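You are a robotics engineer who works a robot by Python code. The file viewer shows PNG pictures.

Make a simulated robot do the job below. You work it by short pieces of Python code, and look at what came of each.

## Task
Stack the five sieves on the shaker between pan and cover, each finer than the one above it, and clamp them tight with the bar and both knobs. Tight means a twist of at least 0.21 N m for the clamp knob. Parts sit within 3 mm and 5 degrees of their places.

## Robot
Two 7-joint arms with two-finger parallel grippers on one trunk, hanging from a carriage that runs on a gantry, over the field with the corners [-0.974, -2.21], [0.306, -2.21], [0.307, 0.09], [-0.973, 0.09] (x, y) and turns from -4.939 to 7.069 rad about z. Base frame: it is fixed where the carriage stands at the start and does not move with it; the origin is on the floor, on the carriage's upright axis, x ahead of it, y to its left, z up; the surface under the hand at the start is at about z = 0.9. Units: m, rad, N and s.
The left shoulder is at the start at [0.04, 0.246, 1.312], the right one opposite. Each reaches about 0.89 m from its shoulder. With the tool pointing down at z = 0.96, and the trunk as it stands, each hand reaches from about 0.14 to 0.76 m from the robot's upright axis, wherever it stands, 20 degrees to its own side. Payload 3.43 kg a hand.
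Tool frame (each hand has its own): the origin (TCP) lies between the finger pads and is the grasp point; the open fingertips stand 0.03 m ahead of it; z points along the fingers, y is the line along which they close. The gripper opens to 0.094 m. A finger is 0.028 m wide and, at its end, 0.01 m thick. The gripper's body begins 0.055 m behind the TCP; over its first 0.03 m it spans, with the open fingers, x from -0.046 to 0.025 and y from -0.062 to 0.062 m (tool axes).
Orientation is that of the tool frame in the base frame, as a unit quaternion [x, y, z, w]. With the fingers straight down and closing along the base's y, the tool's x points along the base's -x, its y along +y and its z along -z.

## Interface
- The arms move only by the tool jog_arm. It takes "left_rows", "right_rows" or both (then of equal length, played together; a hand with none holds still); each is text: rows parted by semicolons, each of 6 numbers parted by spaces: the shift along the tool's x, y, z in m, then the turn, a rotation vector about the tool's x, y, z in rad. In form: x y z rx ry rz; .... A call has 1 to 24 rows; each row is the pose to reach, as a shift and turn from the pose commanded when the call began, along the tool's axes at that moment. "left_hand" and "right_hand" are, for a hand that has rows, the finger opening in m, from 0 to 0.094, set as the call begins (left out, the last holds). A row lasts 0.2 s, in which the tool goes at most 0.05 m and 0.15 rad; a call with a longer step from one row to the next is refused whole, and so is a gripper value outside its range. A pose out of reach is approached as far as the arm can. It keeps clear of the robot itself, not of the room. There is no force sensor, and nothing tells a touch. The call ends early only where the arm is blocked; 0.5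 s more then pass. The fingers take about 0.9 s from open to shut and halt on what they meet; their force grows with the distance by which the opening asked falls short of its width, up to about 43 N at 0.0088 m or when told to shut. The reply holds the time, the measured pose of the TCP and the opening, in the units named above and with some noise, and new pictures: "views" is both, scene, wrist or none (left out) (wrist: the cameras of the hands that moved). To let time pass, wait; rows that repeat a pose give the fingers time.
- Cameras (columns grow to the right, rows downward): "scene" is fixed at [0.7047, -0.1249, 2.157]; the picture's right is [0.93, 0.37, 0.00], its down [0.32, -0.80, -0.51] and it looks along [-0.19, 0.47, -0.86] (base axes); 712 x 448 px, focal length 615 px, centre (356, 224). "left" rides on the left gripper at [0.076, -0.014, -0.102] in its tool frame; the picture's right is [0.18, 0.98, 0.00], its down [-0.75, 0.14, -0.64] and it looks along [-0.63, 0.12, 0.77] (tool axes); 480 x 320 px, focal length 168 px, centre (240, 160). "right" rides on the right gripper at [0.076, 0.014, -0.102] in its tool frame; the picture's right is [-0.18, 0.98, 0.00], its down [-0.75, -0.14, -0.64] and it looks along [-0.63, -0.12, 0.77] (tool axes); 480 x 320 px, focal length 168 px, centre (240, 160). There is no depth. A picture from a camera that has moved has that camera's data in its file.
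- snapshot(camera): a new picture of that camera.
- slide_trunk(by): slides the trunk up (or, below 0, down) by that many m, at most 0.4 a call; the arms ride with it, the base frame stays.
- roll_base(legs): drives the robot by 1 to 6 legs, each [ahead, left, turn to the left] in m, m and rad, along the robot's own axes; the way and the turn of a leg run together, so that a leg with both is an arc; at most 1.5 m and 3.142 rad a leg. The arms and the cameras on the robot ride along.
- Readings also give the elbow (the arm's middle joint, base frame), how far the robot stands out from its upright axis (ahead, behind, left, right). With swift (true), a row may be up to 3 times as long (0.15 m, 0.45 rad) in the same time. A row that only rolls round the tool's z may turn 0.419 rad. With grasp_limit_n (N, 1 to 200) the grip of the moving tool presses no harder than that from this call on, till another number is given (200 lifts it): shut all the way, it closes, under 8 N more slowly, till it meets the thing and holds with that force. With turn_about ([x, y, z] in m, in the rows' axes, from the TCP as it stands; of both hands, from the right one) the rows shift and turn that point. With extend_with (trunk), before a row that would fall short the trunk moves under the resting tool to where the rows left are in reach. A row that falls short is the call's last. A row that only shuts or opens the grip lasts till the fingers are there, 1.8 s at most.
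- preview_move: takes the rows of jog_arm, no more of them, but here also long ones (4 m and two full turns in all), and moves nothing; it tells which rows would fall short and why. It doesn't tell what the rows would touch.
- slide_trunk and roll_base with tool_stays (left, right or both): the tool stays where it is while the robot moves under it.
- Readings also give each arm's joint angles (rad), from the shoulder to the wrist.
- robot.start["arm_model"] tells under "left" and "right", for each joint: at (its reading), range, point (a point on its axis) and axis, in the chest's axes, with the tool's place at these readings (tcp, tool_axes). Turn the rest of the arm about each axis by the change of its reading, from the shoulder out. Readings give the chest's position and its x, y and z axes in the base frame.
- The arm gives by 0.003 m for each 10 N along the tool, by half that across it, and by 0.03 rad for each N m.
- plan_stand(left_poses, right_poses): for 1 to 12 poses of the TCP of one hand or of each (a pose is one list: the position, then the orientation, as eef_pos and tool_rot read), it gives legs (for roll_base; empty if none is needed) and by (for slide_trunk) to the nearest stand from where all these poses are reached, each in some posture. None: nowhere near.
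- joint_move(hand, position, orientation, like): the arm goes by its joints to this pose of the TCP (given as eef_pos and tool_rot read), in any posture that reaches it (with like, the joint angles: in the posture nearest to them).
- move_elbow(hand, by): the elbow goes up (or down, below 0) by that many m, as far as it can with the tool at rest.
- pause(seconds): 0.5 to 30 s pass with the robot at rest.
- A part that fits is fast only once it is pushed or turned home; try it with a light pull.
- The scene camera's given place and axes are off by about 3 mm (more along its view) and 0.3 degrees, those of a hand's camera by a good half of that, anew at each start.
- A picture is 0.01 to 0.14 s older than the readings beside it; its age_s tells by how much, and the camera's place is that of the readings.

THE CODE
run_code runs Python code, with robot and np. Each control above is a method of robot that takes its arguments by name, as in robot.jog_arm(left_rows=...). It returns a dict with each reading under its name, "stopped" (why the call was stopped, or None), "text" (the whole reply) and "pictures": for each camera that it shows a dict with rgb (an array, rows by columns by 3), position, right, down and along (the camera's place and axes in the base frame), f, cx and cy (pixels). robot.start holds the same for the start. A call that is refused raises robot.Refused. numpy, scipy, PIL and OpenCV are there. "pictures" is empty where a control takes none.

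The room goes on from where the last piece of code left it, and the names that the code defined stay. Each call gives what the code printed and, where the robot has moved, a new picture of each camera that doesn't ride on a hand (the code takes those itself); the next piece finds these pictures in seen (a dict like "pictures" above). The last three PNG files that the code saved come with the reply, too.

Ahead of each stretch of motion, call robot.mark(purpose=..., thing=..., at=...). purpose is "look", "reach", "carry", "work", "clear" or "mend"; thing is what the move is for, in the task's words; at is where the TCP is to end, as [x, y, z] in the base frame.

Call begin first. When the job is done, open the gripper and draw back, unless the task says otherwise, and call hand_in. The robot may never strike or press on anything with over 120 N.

Request:
begin()

```text
The code runs in /workdir/runs/start0.
time_s: 0.0
left_eef_pos: [0.3549, 0.3943, 1.3368]
left_tool_rot: [0.001, 1.0, 0.0, -0.001]
left_gripper_width: 0.0941
left_joint angles: [0.031, 2.417, 0.321, 1.979, -1.443, 0.899, 2.173]
left_elbow: [0.0627, 0.4637, 1.5709]
right_eef_pos: [0.5393, -0.3745, 1.2828]
right_tool_rot: [0.0, 1.0, 0.001, -0.001]
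right_gripper_width: 0.094
right_joint angles: [2.318, -0.213, 2.098, 1.328, 1.461, 0.78, -2.529]
right_elbow: [0.2974, -0.2039, 1.5308]
trunk travel left (down, up): [-0.465, 0.316]
robot x, y, heading: [-0.002, 0.0016, 0.002]
stands out: [0.595, 0.094, 0.546, 0.469]
chest position: [0.0011, 0.0012, 1.3125]
chest axes: [[1.0, 0.0, 0.0], [0.0, 1.0, 0.0], [0.0, 0.0, 1.0]]
at 0 s; pictures: scene
```

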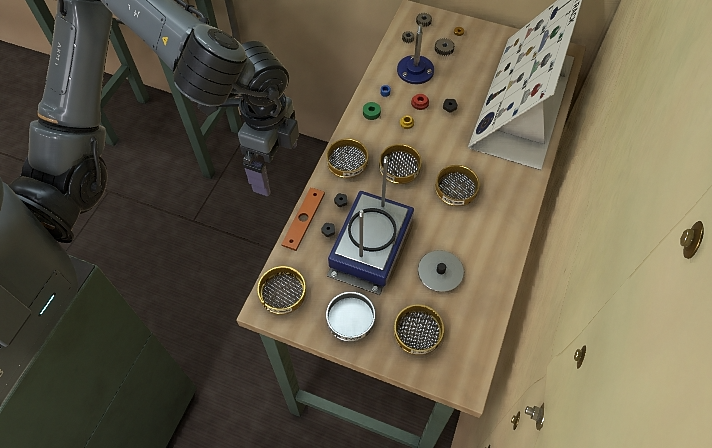

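```python
from PIL import Image
import pprint
print(robot.start.keys())
pprint.pprint({k:v for k,v in robot.start.items() if k not in('pictures',)})
P={}
for c in ['scene','left','right']:
    r=robot.snapshot(camera=c)
    p=r['pictures'][c];P[c]=p
    print(c,{k:v for k,v in p.items() if k!='rgb'})
Image.fromarray(P['scene']['rgb'][120:380,230:510]).resize((1120,1040),Image.LANCZOS).save('s.png')
Image.fromarray(P['left']['rgb']).resize((960,640),Image.LANCZOS).save('l.png')
Image.fromarray(P['right']['rgb']).resize((960,640),Image.LANCZOS).save('r.png')
```

```text
dict_keys(['stopped', 'text', 'time_s', 'left_eef_pos', 'left_tool_rot', 'left_gripper_width', 'left_joint angles', 'left_elbow', 'right_eef_pos', 'right_tool_rot', 'right_gripper_width', 'right_joint angles', 'right_elbow', 'trunk travel left (down, up)', 'robot x, y, heading', 'stands out', 'chest position', 'chest axes', 'pictures', 'arm_model'])
{'arm_model': {'left': {'at': [0.03124,
                               2.41798,
                               0.32097,
                               1.9799,
                               -1.44321,
                               0.89815,
                               2.17363],
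                        'axis': [[0.0, -1.0, 0.0],
                                 [0.9995, 0.0, 0.0312],
                                 [0.0234, -0.662, -0.7491],
                                 [0.335, 0.7112, -0.6181],
                                 [-0.3531, -0.5134, -0.7821],
                                 [-0.8239, 0.5668, -0.0001],
                                 [0.0, 0.0001, 1.0]],
                        'point': [[0.04, 0.1732, 0.0],
                                  [0.04, 0.2462, 0.0],
                                  [0.0376, 0.3135, 0.0762],
                                  [0.0615, 0.4631, 0.2613],
                                  [0.3198, 0.3432, 0.2633],
                                  [0.3545, 0.3936, 0.2146],
                                  [0.3545, 0.3936, 0.1596]],
                        'range': [[-1.15192, 2.96706],
                                  [-0.40143, 2.56563],
                                  [-2.56563, 2.56563],
                                  [0.03491, 2.51327],
                                  [-1.46608, 1.46608],
                                  [-2.00713, 2.00713],
                                  [-3.00197, 3.00197]],
                        'slides': [False,
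                                   False,
                                   False,
                                   False,
                                   False,
                                   False,
                                   False],
                        'tcp': [0.3545, 0.3935, 0.0246],
                        'tool_axes': [[-1.0, -0.0002, 0.0],
                                      [-0.0002, 1.0, -0.0001],
                                      [0.0, -0.0001, -1.0]]},
               'right': {'at': [2.31762,
                                -0.21345,
                                2.09858,
                                1.3282,
                                1.45997,
                                0.77999,
                                -2.52951],
                         'axis': [[0.0, -1.0, 0.0],
                                  [0.6793, 0.0, -0.7338],
                                  [0.7172, 0.2118, 0.6639],
                                  [0.5086, 0.4922, -0.7064],
                                  [0.5817, 0.4085, 0.7034],
                                  [-0.5746, 0.8184, 0.0],
                                  [0.0001, 0.0001, -1.0]],
                         'point': [[0.04, -0.1732, 0.0],
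                                   [0.04, -0.2462, 0.0],
                                   [0.1129, -0.2246, 0.0675],
                                   [0.2979, -0.2008, 0.2173],
                                   [0.4957, -0.4056, 0.217],
                                   [0.5407, -0.374, 0.1615],
                                   [0.5407, -0.374, 0.1065]],
                         'range': [[-1.15192, 2.96706],
                                   [-0.40143, 2.56563],
                                   [-2.56563, 2.56563],
                                   [0.03491, 2.51327],
                                   [-1.46608, 1.46608],
                                   [-2.00713, 2.00713],
                                   [-3.00197, 3.00197]],
                         'slides': [False,
                                    False,
                                    False,
                                    False,
                                    False,
                                    False,
                                    False],
                         'tcp': [0.5407, -0.374, -0.0285],
                         'tool_axes': [[-1.0, -0.0001, -0.0001],
                                       [-0.0001, 1.0, 0.0001],
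                                       [0.0001, 0.0001, -1.0]]}},
 'chest axes': [[1.0, 0.0, 0.0], [0.0, 1.0, 0.0], [0.0, 0.0, 1.0]],
 'chest position': [0.0011, 0.0012, 1.3125],
 'left_eef_pos': [0.3549, 0.3943, 1.3368],
 'left_elbow': [0.0627, 0.4637, 1.5709],
 'left_gripper_width': 0.0941,
 'left_joint angles': [0.031, 2.417, 0.321, 1.979, -1.443, 0.899, 2.173],
 'left_tool_rot': [0.001, 1.0, 0.0, -0.001],
 'right_eef_pos': [0.5393, -0.3745, 1.2828],
 'right_elbow': [0.2974, -0.2039, 1.5308],
 'right_gripper_width': 0.094,
 'right_joint angles': [2.318, -0.213, 2.098, 1.328, 1.461, 0.78, -2.529],
 'right_tool_rot': [0.0, 1.0, 0.001, -0.001],
 'robot x, y, heading': [-0.002, 0.0016, 0.002],
 'stands out': [0.595, 0.094, 0.546, 0.469],
 'stopped': None,
 'text': 'time_s: 0.0\n'
         'left_eef_pos: [0.3549, 0.3943, 1.3368]\n'
         'left_tool_rot: [0.001, 1.0, 0.0, -0.001]\n'
         'left_gripper_width: 0.0941\n'
         'left_joint angles: [0.031, 2.417, 0.321, 1.979, -1.443, 0.899, '
         '2.173]\n'
         'left_elbow: [0.0627, 0.4637, 1.5709]\n'
         'right_eef_pos: [0.5393, -0.3745, 1.2828]\n'
         'right_tool_rot: [0.0, 1.0, 0.001, -0.001]\n'
         'right_gripper_width: 0.094\n'
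         'right_joint angles: [2.318, -0.213, 2.098, 1.328, 1.461, 0.78, '
         '-2.529]\n'
         'right_elbow: [0.2974, -0.2039, 1.5308]\n'
         'trunk travel left (down, up): [-0.465, 0.316]\n'
         'robot x, y, heading: [-0.002, 0.0016, 0.002]\n'
         'stands out: [0.595, 0.094, 0.546, 0.469]\n'
         'chest position: [0.0011, 0.0012, 1.3125]\n'
         'chest axes: [[1.0, 0.0, 0.0], [0.0, 1.0, 0.0], [0.0, 0.0, 1.0]]',
 'time_s': 0.0,
 'trunk travel left (down, up)': [-0.465, 0.316]}
scene {'position': array([ 0.7047, -0.1249,  2.157 ]), 'right': array([0.9297, 0.3683, 0.    ]), 'down': array([ 0.3173, -0.8008, -0.5079]), 'along': array([-0.1871,  0.4722, -0.8614]), 'f': 615.4, 'cx': 356.0, 'cy': 224.0, 'age_s': 0.075}
left {'position': array([0.2776, 0.3797, 1.4376]), 'right': array([-1.850e-01,  9.828e-01,  1.000e-04]), 'down': array([0.7533, 0.1418, 0.6423]), 'along': array([ 0.6312,  0.1189, -0.7664]), 'f': 168.5, 'cx': 240.0, 'cy': 160.0, 'age_s': 0.082}
right {'position': array([ 0.4657, -0.3598,  1.3855]), 'right': array([1.833e-01, 9.830e-01, 7.000e-04]), 'down': array([ 0.7539, -0.141 ,  0.6417]), 'along': array([ 0.6309, -0.1171, -0.767 ]), 'f': 168.5, 'cx': 240.0, 'cy': 160.0, 'age_s': 0.099}
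at 0 s; pictures: s.png, l.png, r.png
```

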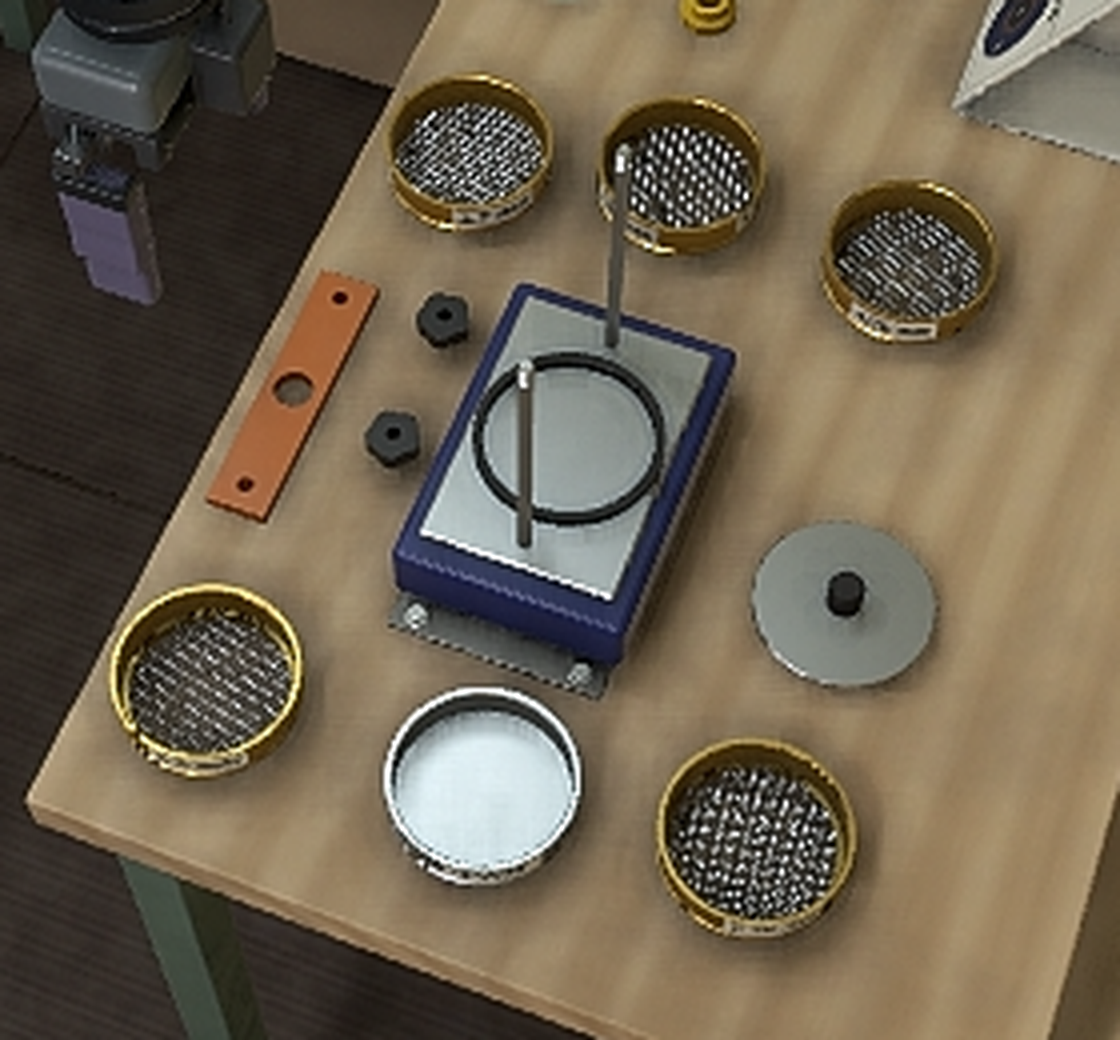

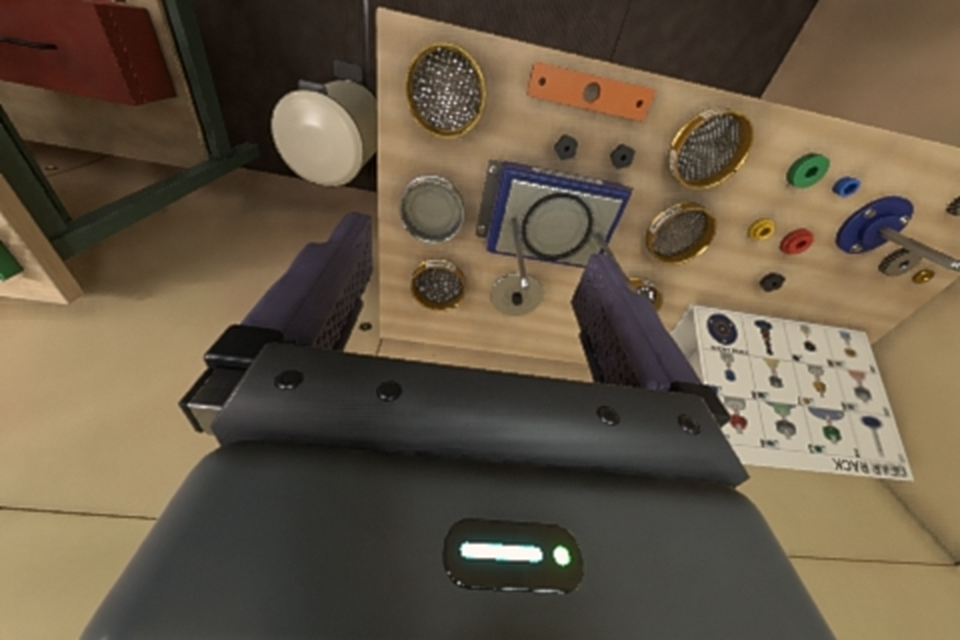

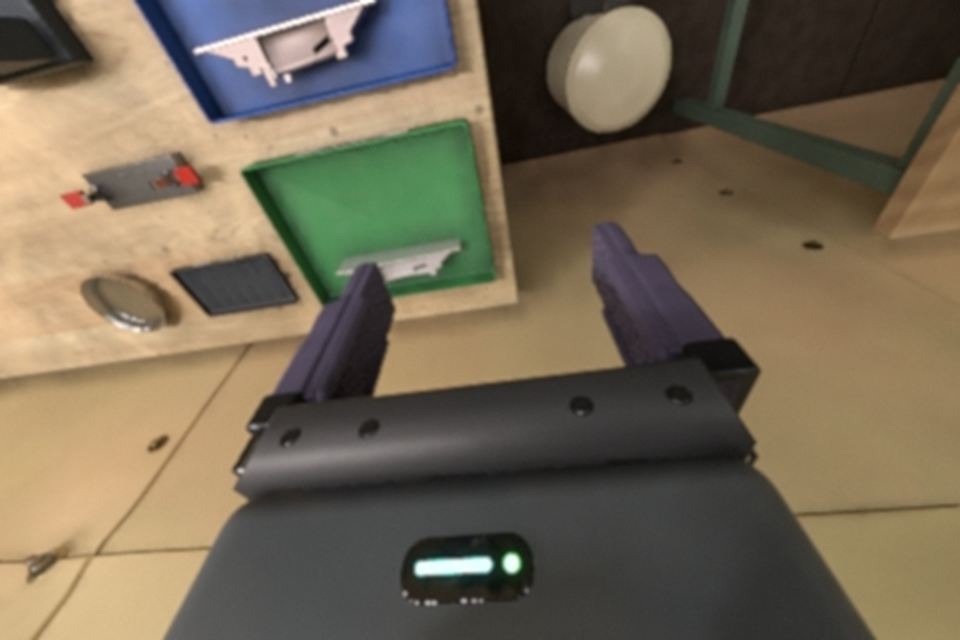

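```python
import cv2
from scipy.spatial.transform import Rotation as Rot
np.set_printoptions(precision=4,suppress=True)
def ray(p,u,v):
    d=p['along']+p['right']*(u-p['cx'])/p['f']+p['down']*(v-p['cy'])/p['f']
    return np.array(p['position']),d/np.linalg.norm(d)
def atz(p,u,v,z):
    o,d=ray(p,u,v);return o+d*(z-o[2])/d[2]
def proj(p,X):
    X=np.atleast_2d(X)-p['position']
    w=X@p['along']
    return np.stack([p['cx']+p['f']*(X@p['right'])/w,p['cy']+p['f']*(X@p['down'])/w],-1)
def tri(*obs):
    A=np.zeros((3,3));b=np.zeros(3)
    rs=[ray(*o) for o in obs]
    for o,d in rs:
        M=np.eye(3)-np.outer(d,d);A+=M;b+=M@o
    X=np.linalg.solve(A,b)
    return X,[np.linalg.norm(np.cross(X-o,d)) for o,d in rs]
def crop(p,box,s,name):
    x0,y0,x1,y1=box
    im=Image.fromarray(p['rgb'][y0:y1,x0:x1]).resize(((x1-x0)*s,(y1-y0)*s),Image.BICUBIC)
    im.save(name);return im
S=P['scene'];L=P['left']
def sc(u,v): return (S,230+u/4,120+v/4)
def lf(u,v): return (L,u/2,v/2)
for n,a,b in [('table corner',(29,796),(377,8)),('barholeA',(245,484),(542,81)),('barholeB',(340,298),(640,103)),('barC',(293,389),(592,92)),('knobA',(393,433),(566,146)),('knobB',(444,315),(622,156)),('rodA top',(526,366),(524,283)),('rodAbase',(524,545),(516,219)),('rodBbase',(612,345),(596,235)),('ring',(568,437),(558,226)),('coverknob',(846,585),(517,300)),('s1',(207,670),(447,90)),('pan',(482,778),(433,209)),('s2',(757,833),(439,284)),('s3',(470,148),(712,150)),('s4',(681,168),(681,234))]:
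    print(n,*tri(sc(*a),lf(*b)))
print(atz(*sc(910,255),0.93))
crop(L,(180,0,400,180),5,'l.png')
crop(S,(315,130,495,220),7,'s.png')
crop(S,(250,255,460,365),6,'s2.png')
```

```text
table corner [0.2736 0.2518 0.8812] [np.float64(3.551015110085062e-06), np.float64(3.5510151100797447e-06)]
barholeA [0.3058 0.4687 0.8931] [np.float64(0.000307765217909607), np.float64(0.00030776521790939847)]
barholeB [0.3049 0.6093 0.8912] [np.float64(0.0007538755139354356), np.float64(0.0007538755139355106)]
barC [0.3051 0.5388 0.8923] [np.float64(0.0004306514177394092), np.float64(0.000430651417739724)]
knobA [0.3742 0.5268 0.9003] [np.float64(0.0022457324312925675), np.float64(0.002245732431292693)]
knobB [0.3714 0.6131 0.9015] [np.float64(0.0027246618092089457), np.float64(0.002724661809209113)]
rodA top [0.4783 0.4707 1.1201] [np.float64(0.0032092336524672752), np.float64(0.003209233652467571)]
rodAbase [0.4804 0.4742 0.9316] [np.float64(0.0013131171968518397), np.float64(0.0013131171968519722)]
rodBbase [0.4809 0.608  0.9397] [np.float64(0.0021090270261778146), np.float64(0.0021090270261776385)]
ring [0.4786 0.5434 0.9366] [np.float64(0.0011325308054537994), np.float64(0.0011325308054541397)]
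coverknob [0.6536 0.5265 0.9054] [np.float64(0.0024403336990460683), np.float64(0.002440333699046121)]
s1 [0.3383 0.3476 0.9038] [np.float64(0.001143082563612265), np.float64(0.0011430825636121816)]
pan [0.5039 0.3454 0.8993] [np.float64(0.001778142422805086), np.float64(0.001778142422805155)]
s2 [0.653  0.3717 0.8935] [np.float64(0.002814663293483759), np.float64(0.0028146632934836226)]
s3 [0.3389 0.7387 0.899 ] [np.float64(0.0011686782049960566), np.float64(0.001168678204996129)]
s4 [0.4686 0.7711 0.8986] [np.float64(0.003113154800942882), np.float64(0.003113154800943024)]
[0.6239 0.7423 0.93  ]
at 0 s; pictures: l.png, s.png, s2.png
```

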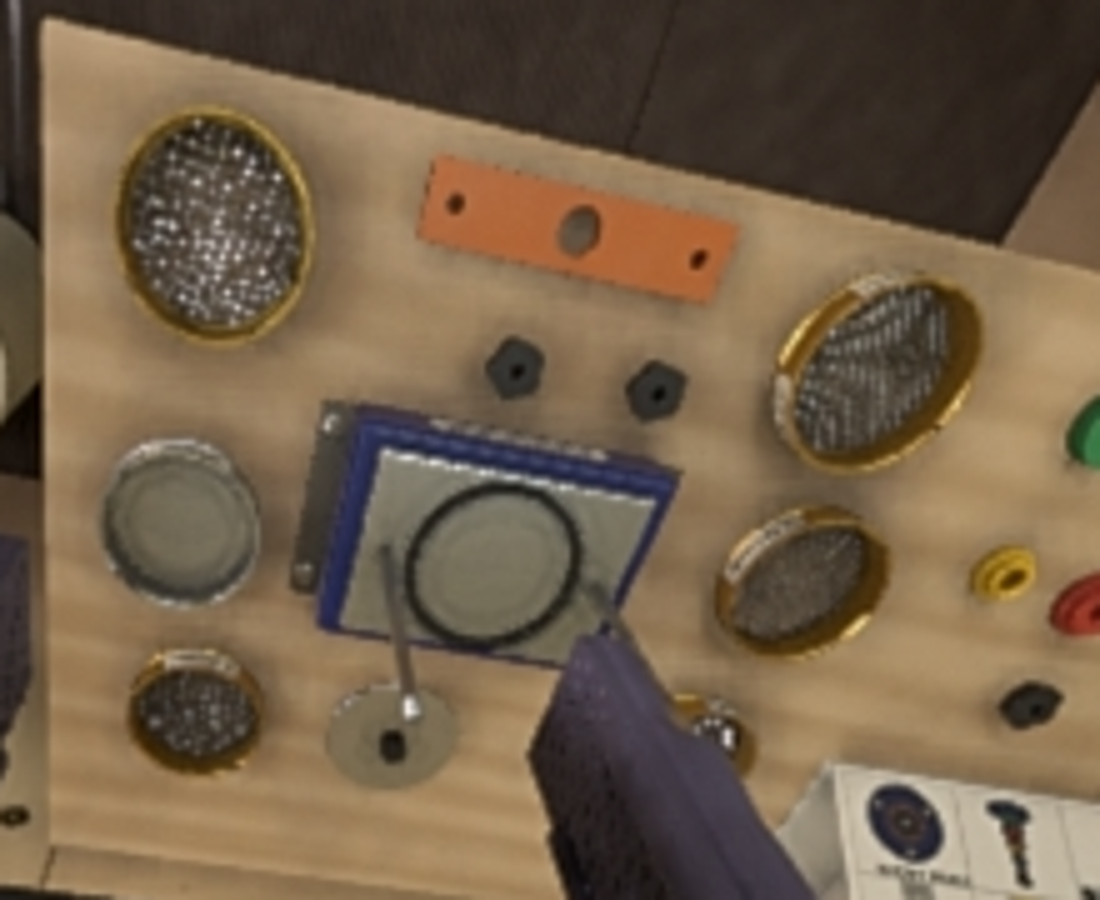

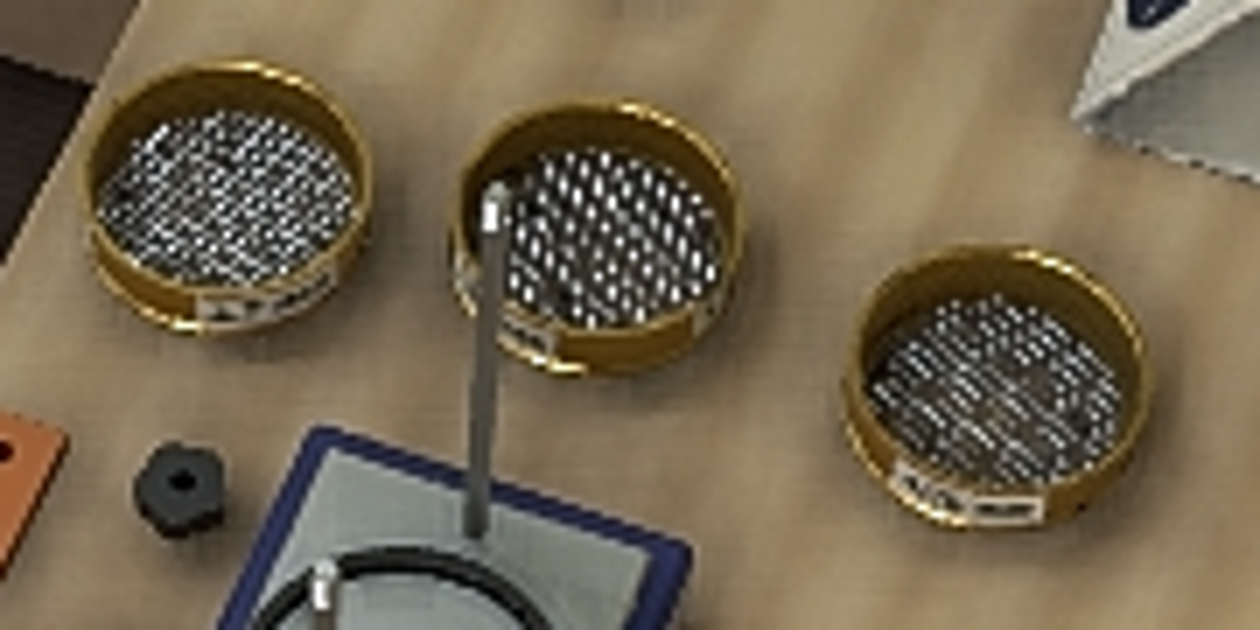

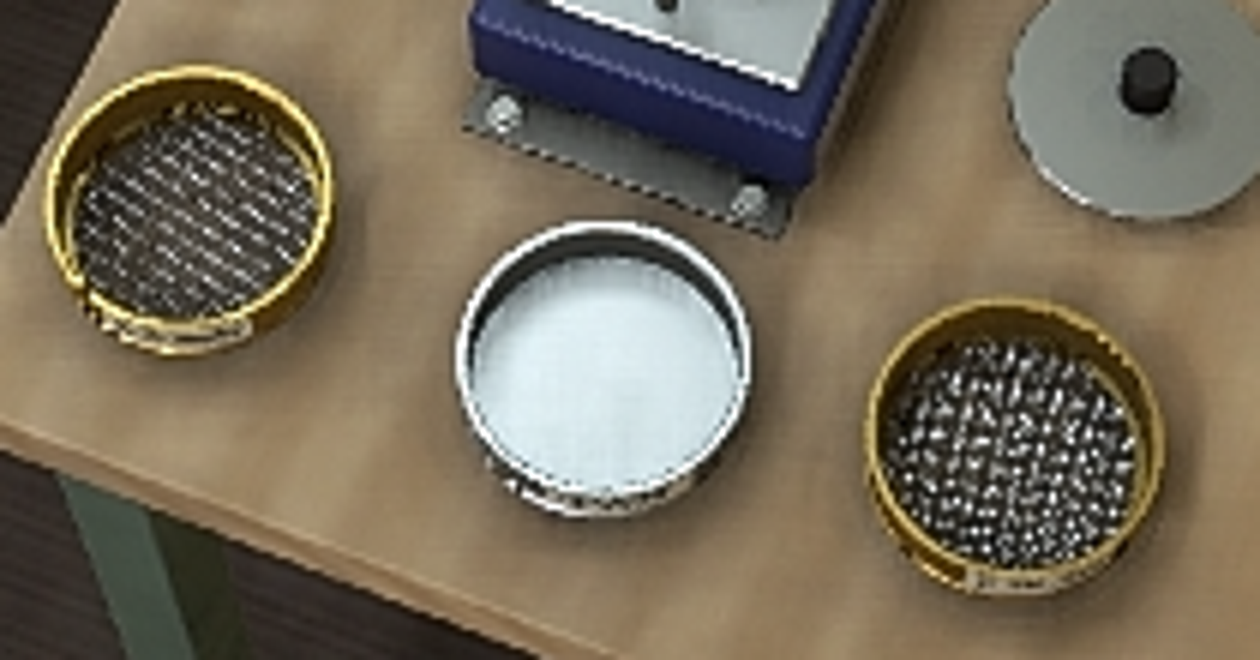

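```python
def avg(cam,n=12):
    ps=[robot.snapshot(camera=cam)['pictures'][cam] for i in range(n)]
    p=dict(ps[0]);A=np.array([q['rgb'] for q in ps],float)
    p['f32']=A.mean(0);p['rgb']=np.clip(A.mean(0)+.5,0,255).astype(np.uint8);p['std']=A.std(0).mean()
    for k in('position','right','down','along'): p[k]=np.mean([q[k] for q in ps],0)
    return p
S=avg('scene',20);L=avg('left',20);print(S['std'],L['std'])
S0=S;L0=L
crop(S,(0,0,356,448),3,'s.png')
crop(S,(250,130,495,365),5,'s2.png')
print(proj(S,[[0,0,0],[0,0,0.9],[0,0,1.31],[0.04,0.246,1.312]]))
print(atz(S,195,397,0),atz(S,95,263,0.8),atz(S,95,263,0.9))
for uv in [(238,322),(482,414),(584,48),(408,2)]: print(atz(S,*uv,0.881))
print(robot.snapshot(camera='scene')['text'])
```

```text
0.7412836514041357 3.909886393649488
[[173.0323 455.8545]
 [ 61.6577 376.114 ]
 [-51.2827 295.2526]
 [ 67.6623 176.8288]]
[-0.0281  0.1989  0.    ] [-0.1477  0.2779  0.8   ] [-0.0849  0.2482  0.9   ]
[0.2784 0.2462 0.881 ]
[0.8315 0.2515 0.881 ]
[0.8234 1.3676 0.881 ]
[0.2851 1.3656 0.881 ]
taken
at 0 s; pictures: s.png, s2.png
```

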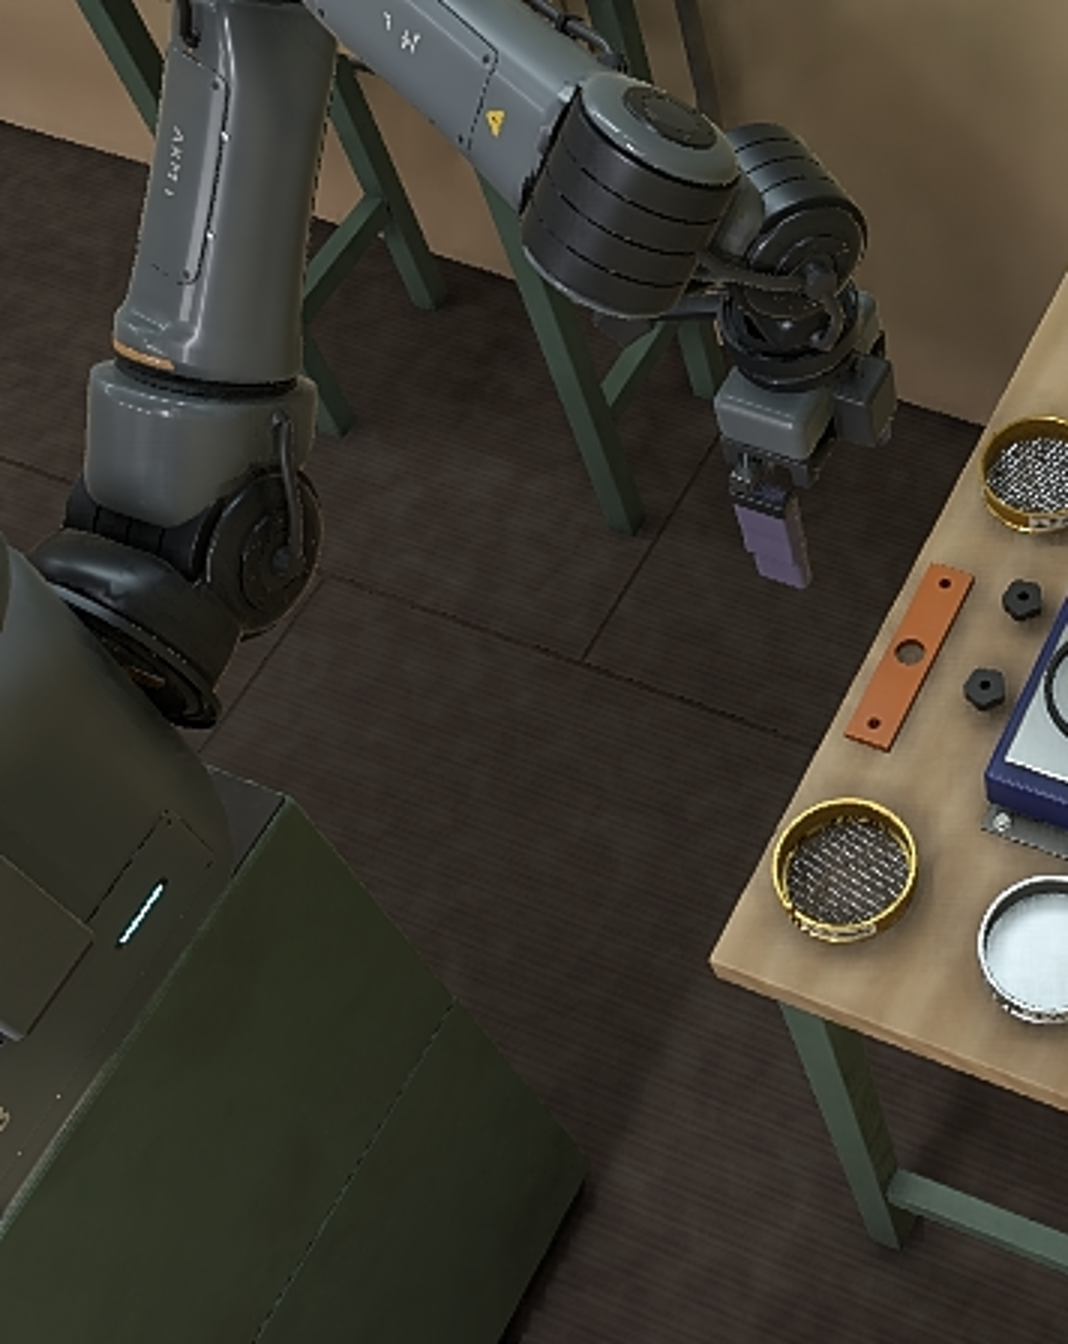

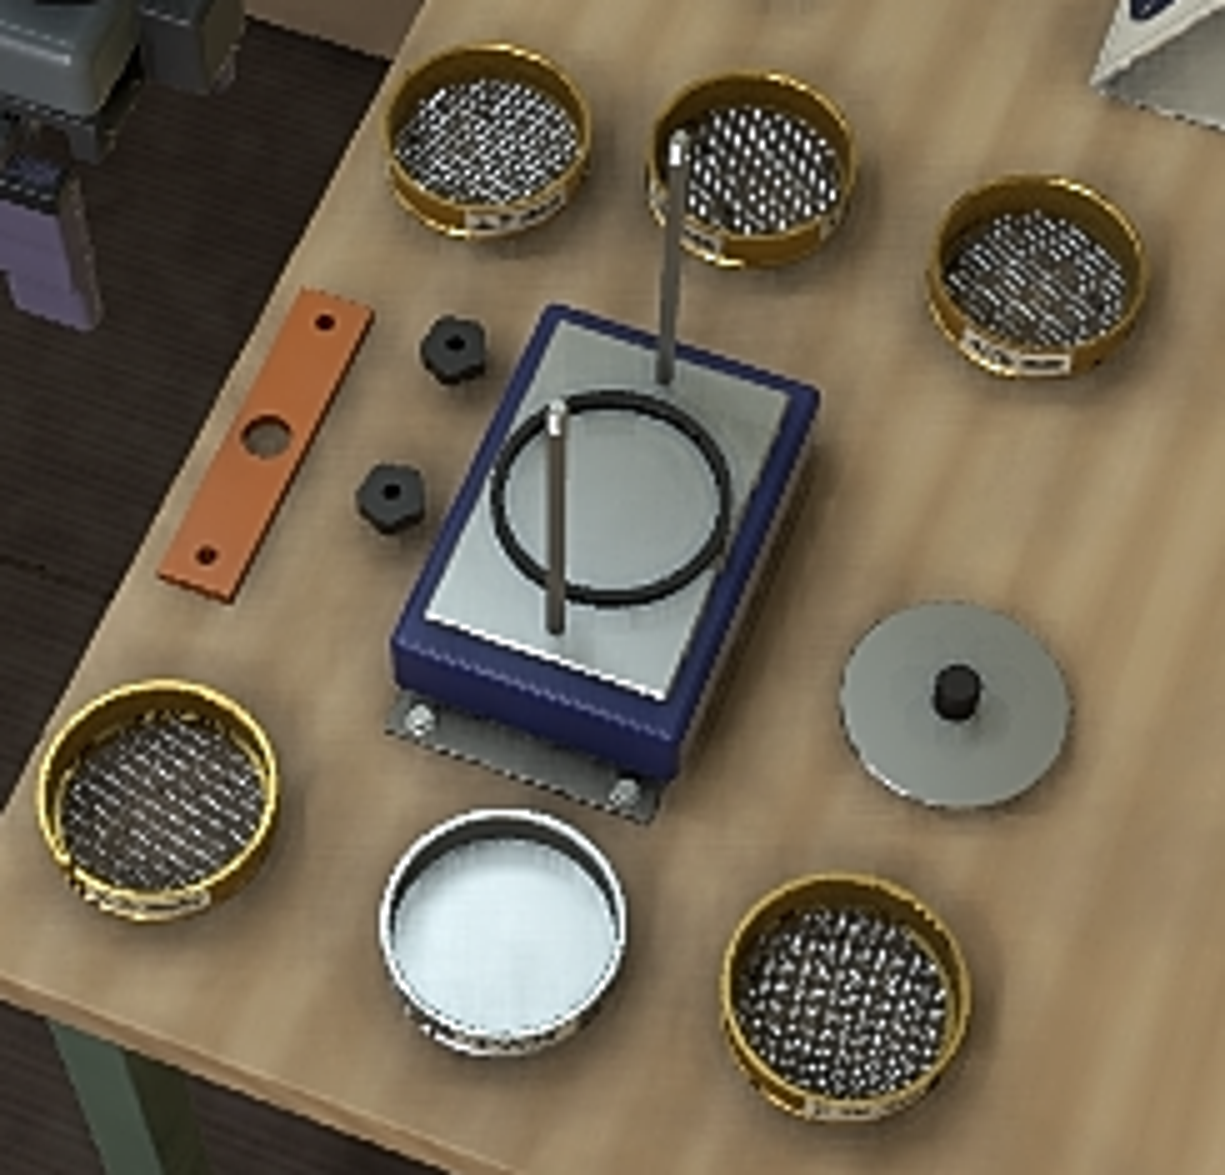

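```python
from scipy.optimize import least_squares,minimize
from scipy.ndimage import map_coordinates,gaussian_filter
from PIL import ImageDraw
def circ(c,R,n=90,a0=0,a1=2*np.pi):
    a=np.linspace(a0,a1,n);return np.stack([c[0]+R*np.cos(a),c[1]+R*np.sin(a),np.full(n,c[2])],-1)
def over(p,box,s,curves,name,pts=()):
    x0,y0,x1,y1=box
    im=Image.fromarray(p['rgb'][y0:y1,x0:x1]).resize(((x1-x0)*s,(y1-y0)*s),Image.BICUBIC)
    d=ImageDraw.Draw(im);cols=['red','lime','cyan','magenta','yellow','white']
    for i,c in enumerate(curves):
        uv=(proj(p,c)-[x0,y0])*s
        for q in uv: d.ellipse([q[0]-1,q[1]-1,q[0]+1,q[1]+1],fill=cols[i%6])
    for X in pts:
        q=(proj(p,X)[0]-[x0,y0])*s
        d.line([q[0]-6,q[1],q[0]+6,q[1]],fill='red');d.line([q[0],q[1]-6,q[0],q[1]+6],fill='red')
    im.save(name);return im
# rim points read off the enlarged stills
def s5(u,v): return (250+u/5,130+v/5)
def l5(u,v): return (180+u/5,v/5)
rims={'s1':[(37,795),(163,679),(280,790),(160,898)],'pan':[(379,925),(505,808),(628,920),(503,1036)],'s2':[(720,990),(845,872),(970,990),(847,1105)],'s3':[(385,130),(490,41),(591,125),(487,211)],'s4':[(647,160),(755,69),(857,155),(752,242)],'s5':[(928,265),(1040,174),(1146,265),(1036,357)],'cover':[(838,705),(957,599),(1073,705),(955,809)],'ring':[(490,497),(612,390),(734,497),(612,607)]}
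def fitc(p,uvs,z):
    X=np.array([atz(p,*uv,z) for uv in uvs])[:,:2]
    r=least_squares(lambda q:np.linalg.norm(X-q[:2],axis=1)-q[2],[*X.mean(0),.05]);return r.x
C={}
for k,v in rims.items():
    z={'cover':.89,'ring':.94}.get(k,.913)
    C[k]=(*fitc(S,[s5(*q) for q in v],z),z);print(k,np.array(C[k]))
cv=[circ([c[0],c[1],c[3]],c[2],40) for c in C.values()]
over(L,(180,0,400,180),6,cv,'l.png')
over(S,(250,130,495,365),5,cv,'s2.png')
tcp=np.array([0.3549,0.3943,1.3368])
over(S,(200,50,340,210),7,[],'s.png',pts=[L['position'],tcp,tcp+[0,-.047,-.03],tcp+[0.046,-.062,.055],tcp+[-0.025,-.062,.055],tcp+[0,0,.19]])
```

```text
s1 [0.3417 0.3454 0.0534 0.913 ]
pan [0.507  0.3431 0.0532 0.913 ]
s2 [0.6537 0.3687 0.053  0.913 ]
s3 [0.3406 0.7367 0.0524 0.913 ]
s4 [0.47   0.7683 0.053  0.913 ]
s5 [0.6217 0.757  0.0538 0.913 ]
cover [0.6558 0.5268 0.0537 0.89  ]
ring [0.4803 0.5431 0.0565 0.94  ]
at 0 s; pictures: l.png, s2.png, s.png
```

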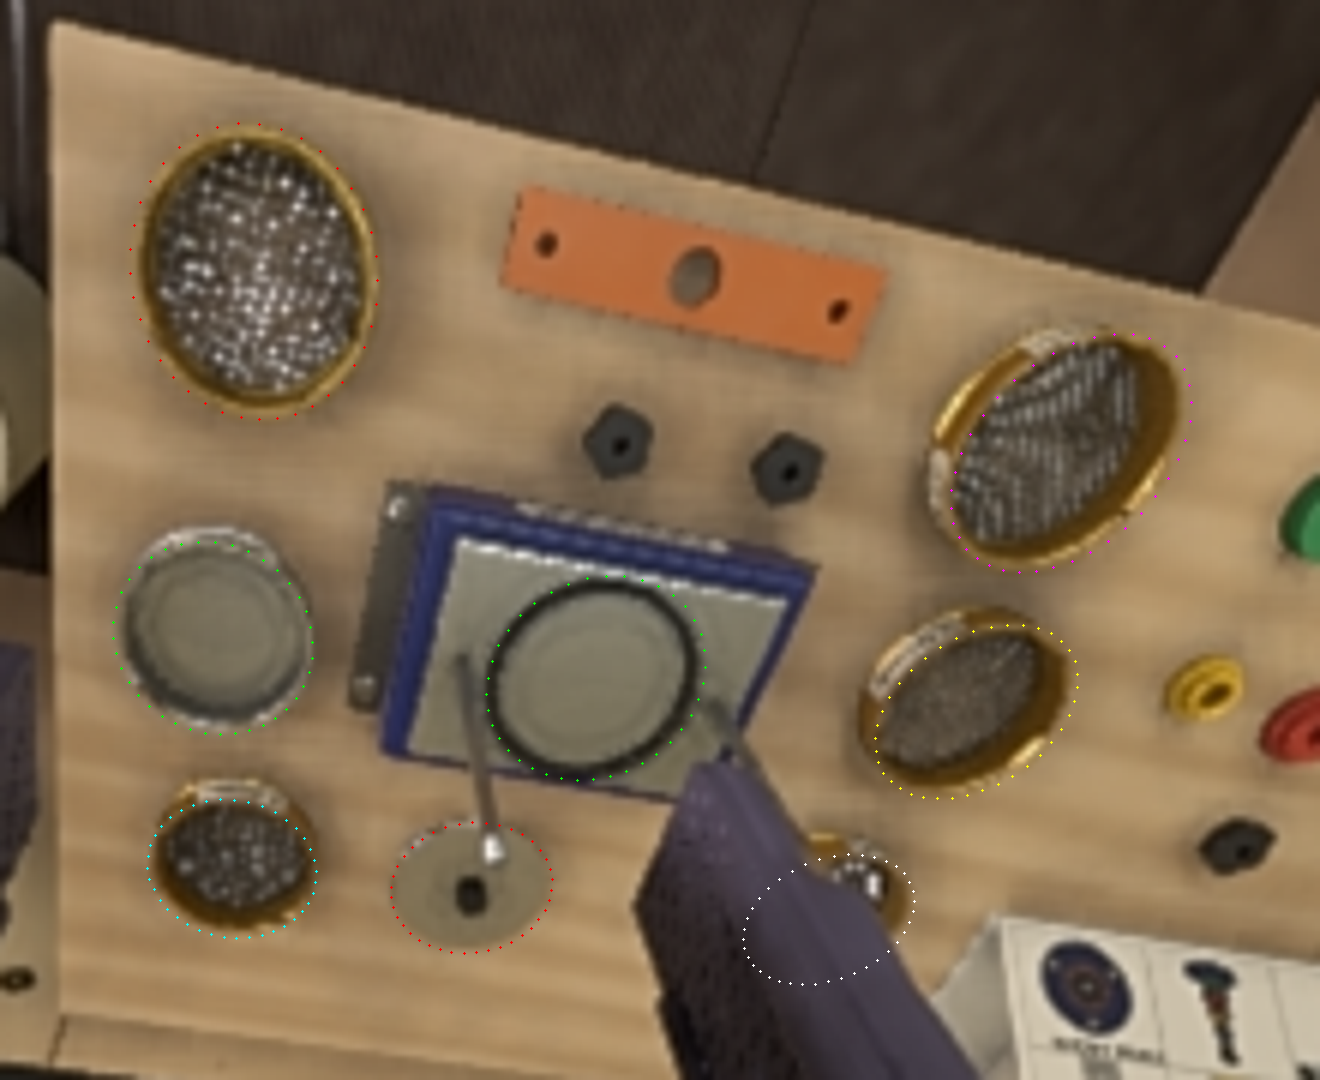

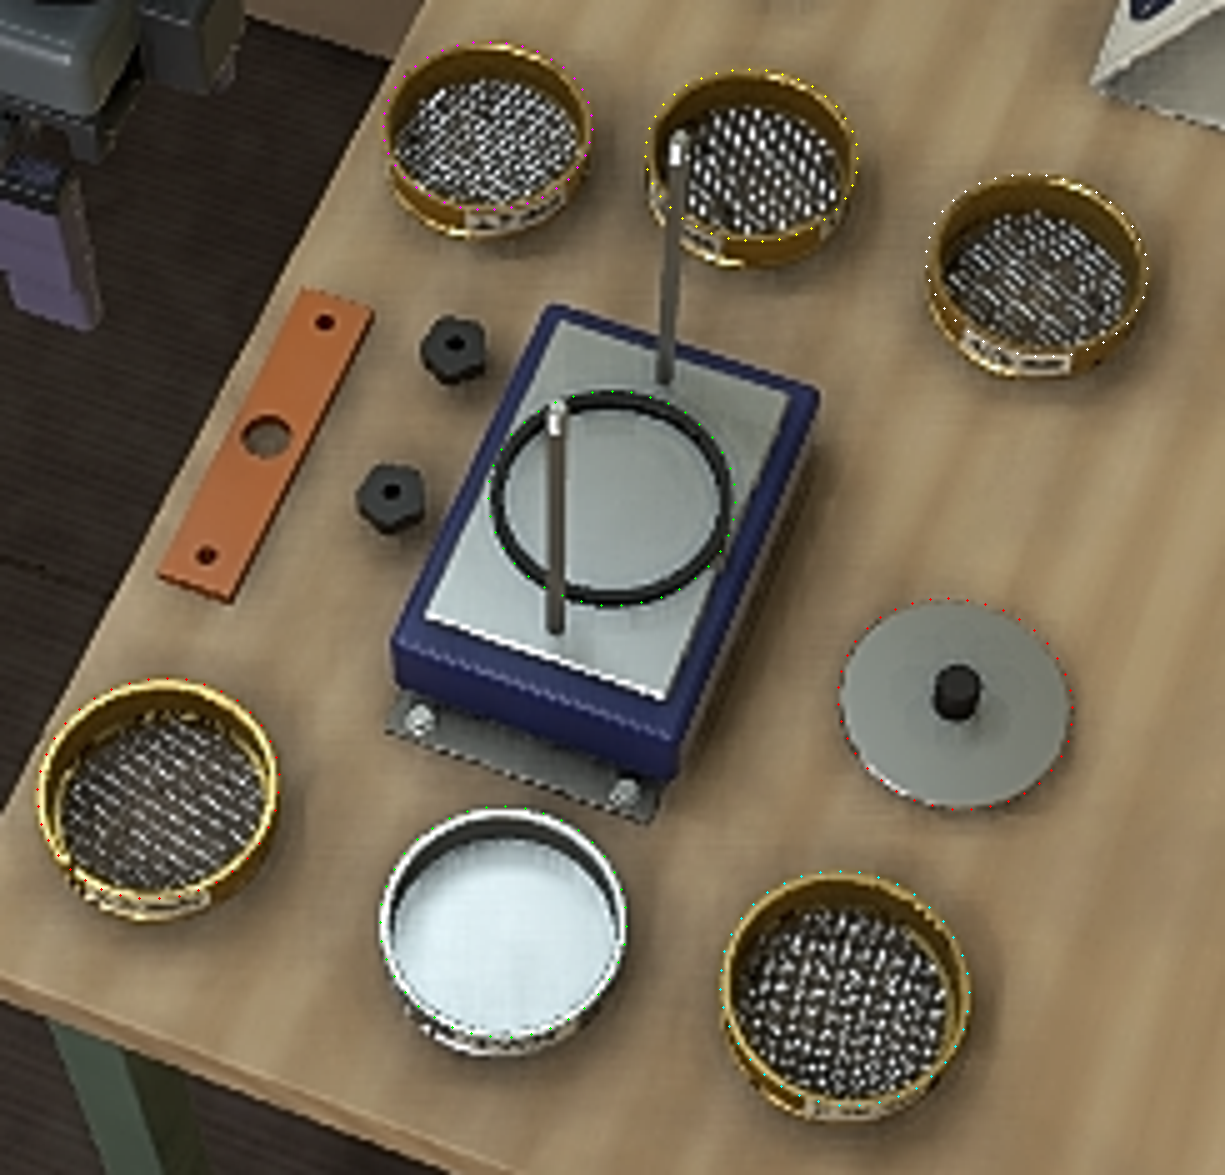

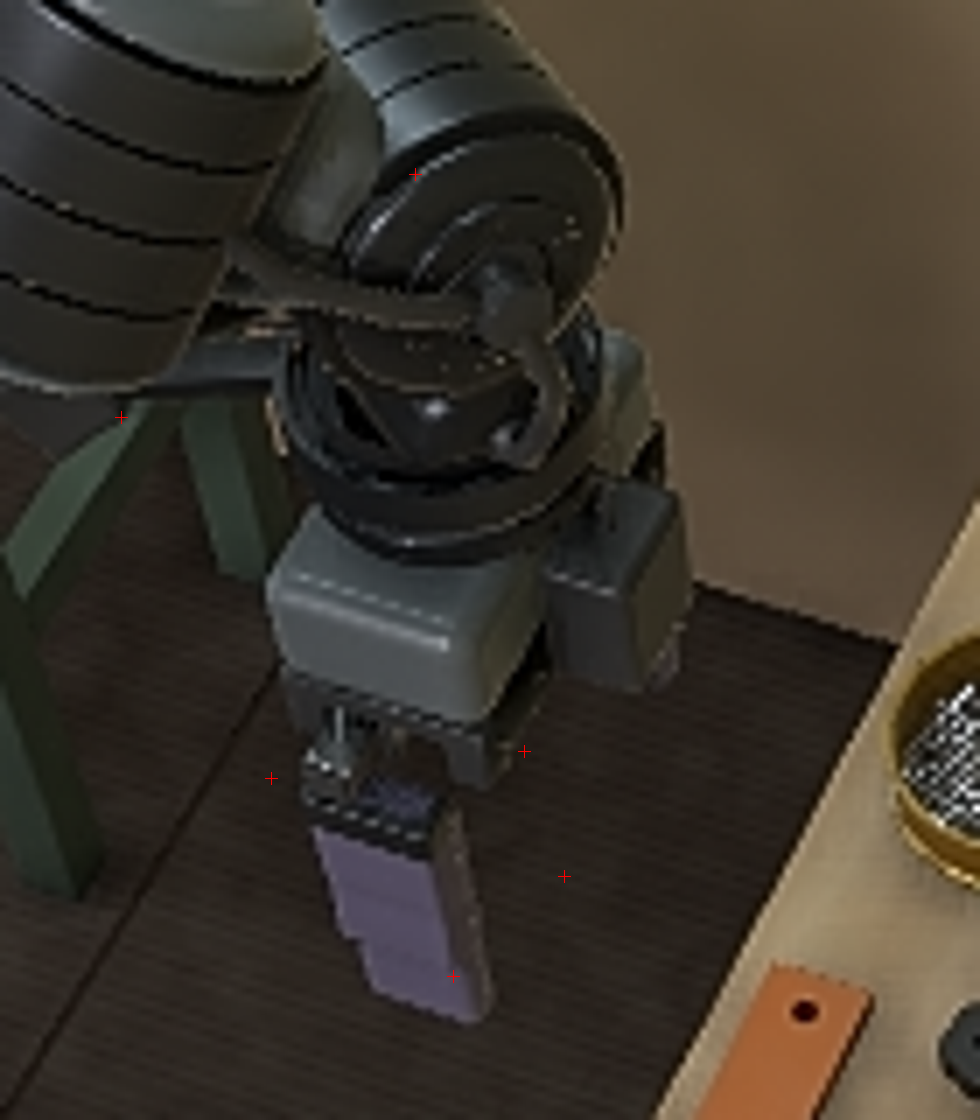

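```python
def unwrap(p,c,R,z0,z1,a0=-180,a1=180,ppm=4000):
    n=int(np.radians(a1-a0)*R*ppm);m=int((z1-z0)*ppm)
    a=np.radians(np.linspace(a0,a1,n));z=np.linspace(z1,z0,m)
    A,Z=np.meshgrid(a,z)
    X=np.stack([c[0]+R*np.cos(A),c[1]+R*np.sin(A),Z],-1).reshape(-1,3)
    uv=proj(p,X)-.5
    img=p.get('f32',p['rgb'].astype(float))
    o=np.stack([map_coordinates(img[...,k],[uv[:,1],uv[:,0]],order=3,mode='constant') for k in range(3)],-1).reshape(m,n,3)
    N=np.stack([np.cos(A),np.sin(A),0*A],-1).reshape(-1,3)
    vis=(((p['position']-X)*N).sum(1)>0).reshape(m,n)
    return np.clip(o*vis[...,None],0,255).astype(np.uint8)
rows=[]
for k in ['s1','s2','s3','s4','s5']:
    rows.append(unwrap(S,C[k],.051,.878,.915,-240,60));rows.append(unwrap(L,C[k],.051,.878,.915,-240,60)[::2])
im=Image.fromarray(np.vstack(rows));d=ImageDraw.Draw(im)
for a in range(-240,61,30): d.text(((a+240)/300*im.width,0),str(a),fill='red')
im.save('u.png')
def atx(p,u,v,x):
    o,d=ray(p,u,v);return o+d*(x-o[0])/d[0]
for uv in [(640,690),(630,595),(690,600),(675,495)]:
    for dx in(.046,.06): print(uv,atx(S,200+uv[0]/7,50+uv[1]/7,tcp[0]+dx)-tcp)
AM=robot.start['arm_model']['left']
q0=np.array(AM['at']);AX=np.array(AM['axis']);AX/=np.linalg.norm(AX,axis=1)[:,None];PT=np.array(AM['point']);RG=np.array(AM['range'])
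def fk(q,full=False):
    R=np.eye(3);t=np.zeros(3);pts=[]
    for i in range(7):
        pts.append(R@PT[i]+t)
        Ri=Rot.from_rotvec(AX[i]*(q[i]-q0[i])).as_matrix()
        t=R@(PT[i]-Ri@PT[i])+t;R=R@Ri
    p=R@np.array(AM['tcp'])+t;Rt=R@np.array(AM['tool_axes']).T
    return (p,Rt,np.array(pts)) if full else (p,Rt)
def Rdown(psi,tilt=0):
    return (Rot.from_euler('z',psi,degrees=True)*Rot.from_euler('y',-tilt,degrees=True)).as_matrix()@np.diag([-1.,1,-1])
def ik(p,R,stand,qs):
    bx,by,h,cz=stand;Rb=Rot.from_euler('z',h).as_matrix()
    pl=Rb.T@(np.array(p)-[bx,by,cz]);Rl=Rb.T@R
    def f(q):
        a,b=fk(q);return np.r_[(a-pl)*100,Rot.from_matrix(b@Rl.T).as_rotvec()*30,.02*(q-qs),.03*((q-RG.mean(1))/(np.ptp(RG,axis=1)/2))**5]
    r=least_squares(f,np.clip(qs,RG[:,0]+.01,RG[:,1]-.01),bounds=(RG[:,0],RG[:,1]))
    return r.x,np.linalg.norm(r.fun[:6])
tg={'pan':(.457,.343,.925),'s1':(.29,.345,.925),'s2':(.604,.369,.925),'s3':(.29,.737,.925),'s4':(.42,.768,.925),'s5':(.572,.757,.925),'cov':(.656,.527,.92),'sh':(.43,.543,.98),'top':(.43,.543,1.19),'bar':(.305,.54,.915)}
for st in [(0,0,0,1.2),(.1,.09,0,1.2),(.1,.09,0,1.31),(.1,.09,.3,1.2),(.15,.09,0,1.15)]:
    print(st)
    for k,p in tg.items():
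        q,e=ik(p,Rdown(-90),st,np.array([.3,1.8,.5,1.5,-1.,.9,.5]))
        print('  ',k,np.round(q,2),round(e,3),np.round(np.min(np.minimum(q-RG[:,0],RG[:,1]-q)),2))
```

```text
(640, 690) [ 0.046  -0.0199  0.0698]
(640, 690) [ 0.06   -0.0429  0.1044]
(630, 595) [ 0.046  -0.0183  0.1007]
(630, 595) [ 0.06   -0.0414  0.1338]
(690, 600) [0.046  0.0066 0.0701]
(690, 600) [ 0.06   -0.0177  0.1047]
(675, 495) [0.046  0.0059 0.1064]
(675, 495) [ 0.06   -0.0183  0.1393]
(0, 0, 0, 1.2)
   pan [-0.86  2.35  0.52  1.93 -0.94  0.28  0.97] 0.0 0.22
   s1 [-0.46  2.05  0.21  2.48 -1.05  0.04  1.08] 0.0 0.03
   s2 [-1.15  2.57  0.67  1.27 -1.    0.52  0.69] 0.745 0.0
   s3 [-0.12  1.97 -0.58  1.39 -0.94  0.51 -0.11] 0.0 0.53
   s4 [-1.01  2.2  -0.16  0.89 -0.52  0.95  0.21] 0.0 0.14
   s5 [-1.15  2.39 -0.23  0.78 -0.08  0.99  0.73] 6.247 0.0
   cov [-1.15  2.57  0.25  0.98 -0.61  0.8   0.63] 4.346 0.0
   sh [-0.48  2.15  0.1   1.69 -1.06  0.45  0.41] 0.0 0.41
   top [-0.25  2.48  0.02  1.49 -1.29  0.9   0.18] 0.0 0.08
   bar [ 0.05  2.02 -0.52  2.04 -0.96  0.2   0.4 ] 0.0 0.47
(0.1, 0.09, 0, 1.2)
   pan [-0.85  2.38  0.64  2.33 -0.96  0.12  1.36] 0.0 0.19
   s1 [-1.15  2.13  0.9   2.51 -1.23  0.03  1.41] 8.551 0.0
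   s2 [-1.03  2.51  0.71  1.78 -0.99  0.32  1.05] 0.0 0.06
   s3 [ 0.34  2.22 -1.11  1.95 -0.74  0.34  0.06] 0.0 0.35
   s4 [-0.11  1.98 -0.48  1.56 -0.98  0.42  0.04] 0.0 0.49
   s5 [-0.93  2.25  0.07  1.13 -0.77  0.73  0.24] 0.0 0.22
   cov [-1.04  2.45  0.48  1.39 -0.91  0.52  0.65] 0.0 0.12
   sh [-0.05  2.08 -0.15  2.21 -1.11  0.28  0.68] 0.0 0.3
   top [ 0.18  2.43  0.    2.04 -1.31  0.84  0.51] 0.0 0.14
   bar [ 0.32  2.16 -0.84  2.5  -0.87  0.01  0.59] 0.0 0.02
(0.1, 0.09, 0, 1.31)
   pan [ 1.26  0.97 -1.61  2.13 -1.41 -0.3   1.13] 0.0 0.06
   s1 [ 0.94  1.12 -1.54  2.51 -1.47 -0.57  1.36] 2.176 0.0
   s2 [-1.15  2.57  0.52  1.75 -0.69  0.2   1.09] 2.137 0.0
   s3 [-0.03  2.03 -1.07  1.84 -0.43  0.22  0.14] 0.0 0.53
   s4 [-0.51  1.77 -0.16  1.43 -0.91  0.26 -0.02] 0.0 0.55
   s5 [ 1.25  1.01 -1.41  0.58 -1.37  0.01 -0.45] 0.0 0.1
   cov [-1.15  2.57  0.21  1.42 -0.45  0.47  0.89] 1.892 0.0
   sh [-0.44  1.9  -0.01  2.13 -1.02  0.02  0.63] 0.0 0.39
   top [ 0.12  2.24 -0.09  2.19 -1.19  0.56  0.65] 0.0 0.28
   bar [-0.15  1.94 -0.74  2.32 -0.64 -0.24  0.51] 0.0 0.19
(0.1, 0.09, 0.3, 1.2)
   pan [-1.15  2.57  1.04  2.1  -1.11  0.16  1.17] 1.808 0.0
   s1 [-1.15  2.46  1.03  2.51 -1.17  0.03  1.44] 2.717 0.0
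   s2 [-1.15  2.57  0.99  1.77 -1.    0.24  0.89] 8.341 0.0
   s3 [-0.32  2.   -0.13  1.8  -1.02  0.3   0.05] 0.0 0.45
   s4 [-0.9   2.3   0.24  1.37 -0.85  0.57  0.15] 0.0 0.25
   s5 [-1.15  2.57  0.35  1.01 -0.74  0.75  0.29] 3.393 0.0
   cov [-1.15  2.57  0.82  1.42 -0.94  0.38  0.57] 7.739 0.0
   sh [-0.72  2.34  0.54  1.99 -1.03  0.37  0.69] 0.0 0.22
   top [-0.34  2.52  0.54  1.8  -1.3   0.84  0.48] 0.0 0.05
   bar [-0.54  2.08  0.22  2.32 -1.01  0.07  0.67] 0.0 0.19
(0.15, 0.09, 0, 1.15)
   pan [-1.15  2.09  1.28  2.51 -1.45  0.18  1.44] 0.032 0.0
   s1 [-1.15  2.04  1.13  2.51 -1.42  0.31  1.37] 13.907 0.0
   s2 [-0.83  2.42  0.68  2.   -1.04  0.35  1.13] 0.0 0.14
   s3 [ 0.6   2.35 -1.21  2.02 -0.92  0.38 -0.08] 0.0 0.21
   s4 [ 0.18  2.13 -0.75  1.7  -0.97  0.48  0.02] 0.0 0.44
   s5 [-0.6   2.15 -0.03  1.31 -0.99  0.63  0.1 ] 0.0 0.42
   cov [-0.8   2.34  0.43  1.63 -1.01  0.47  0.66] 0.0 0.23
   sh [ 0.3   2.19 -0.35  2.35 -1.14  0.41  0.67] 0.0 0.16
   top [ 0.34  2.55 -0.06  2.05 -1.4   0.98  0.36] 0.0 0.02
   bar [ 1.27  2.13 -1.27  2.51 -1.47  0.17  0.41] 2.655 0.0
at 0 s; pictures: u.png
```

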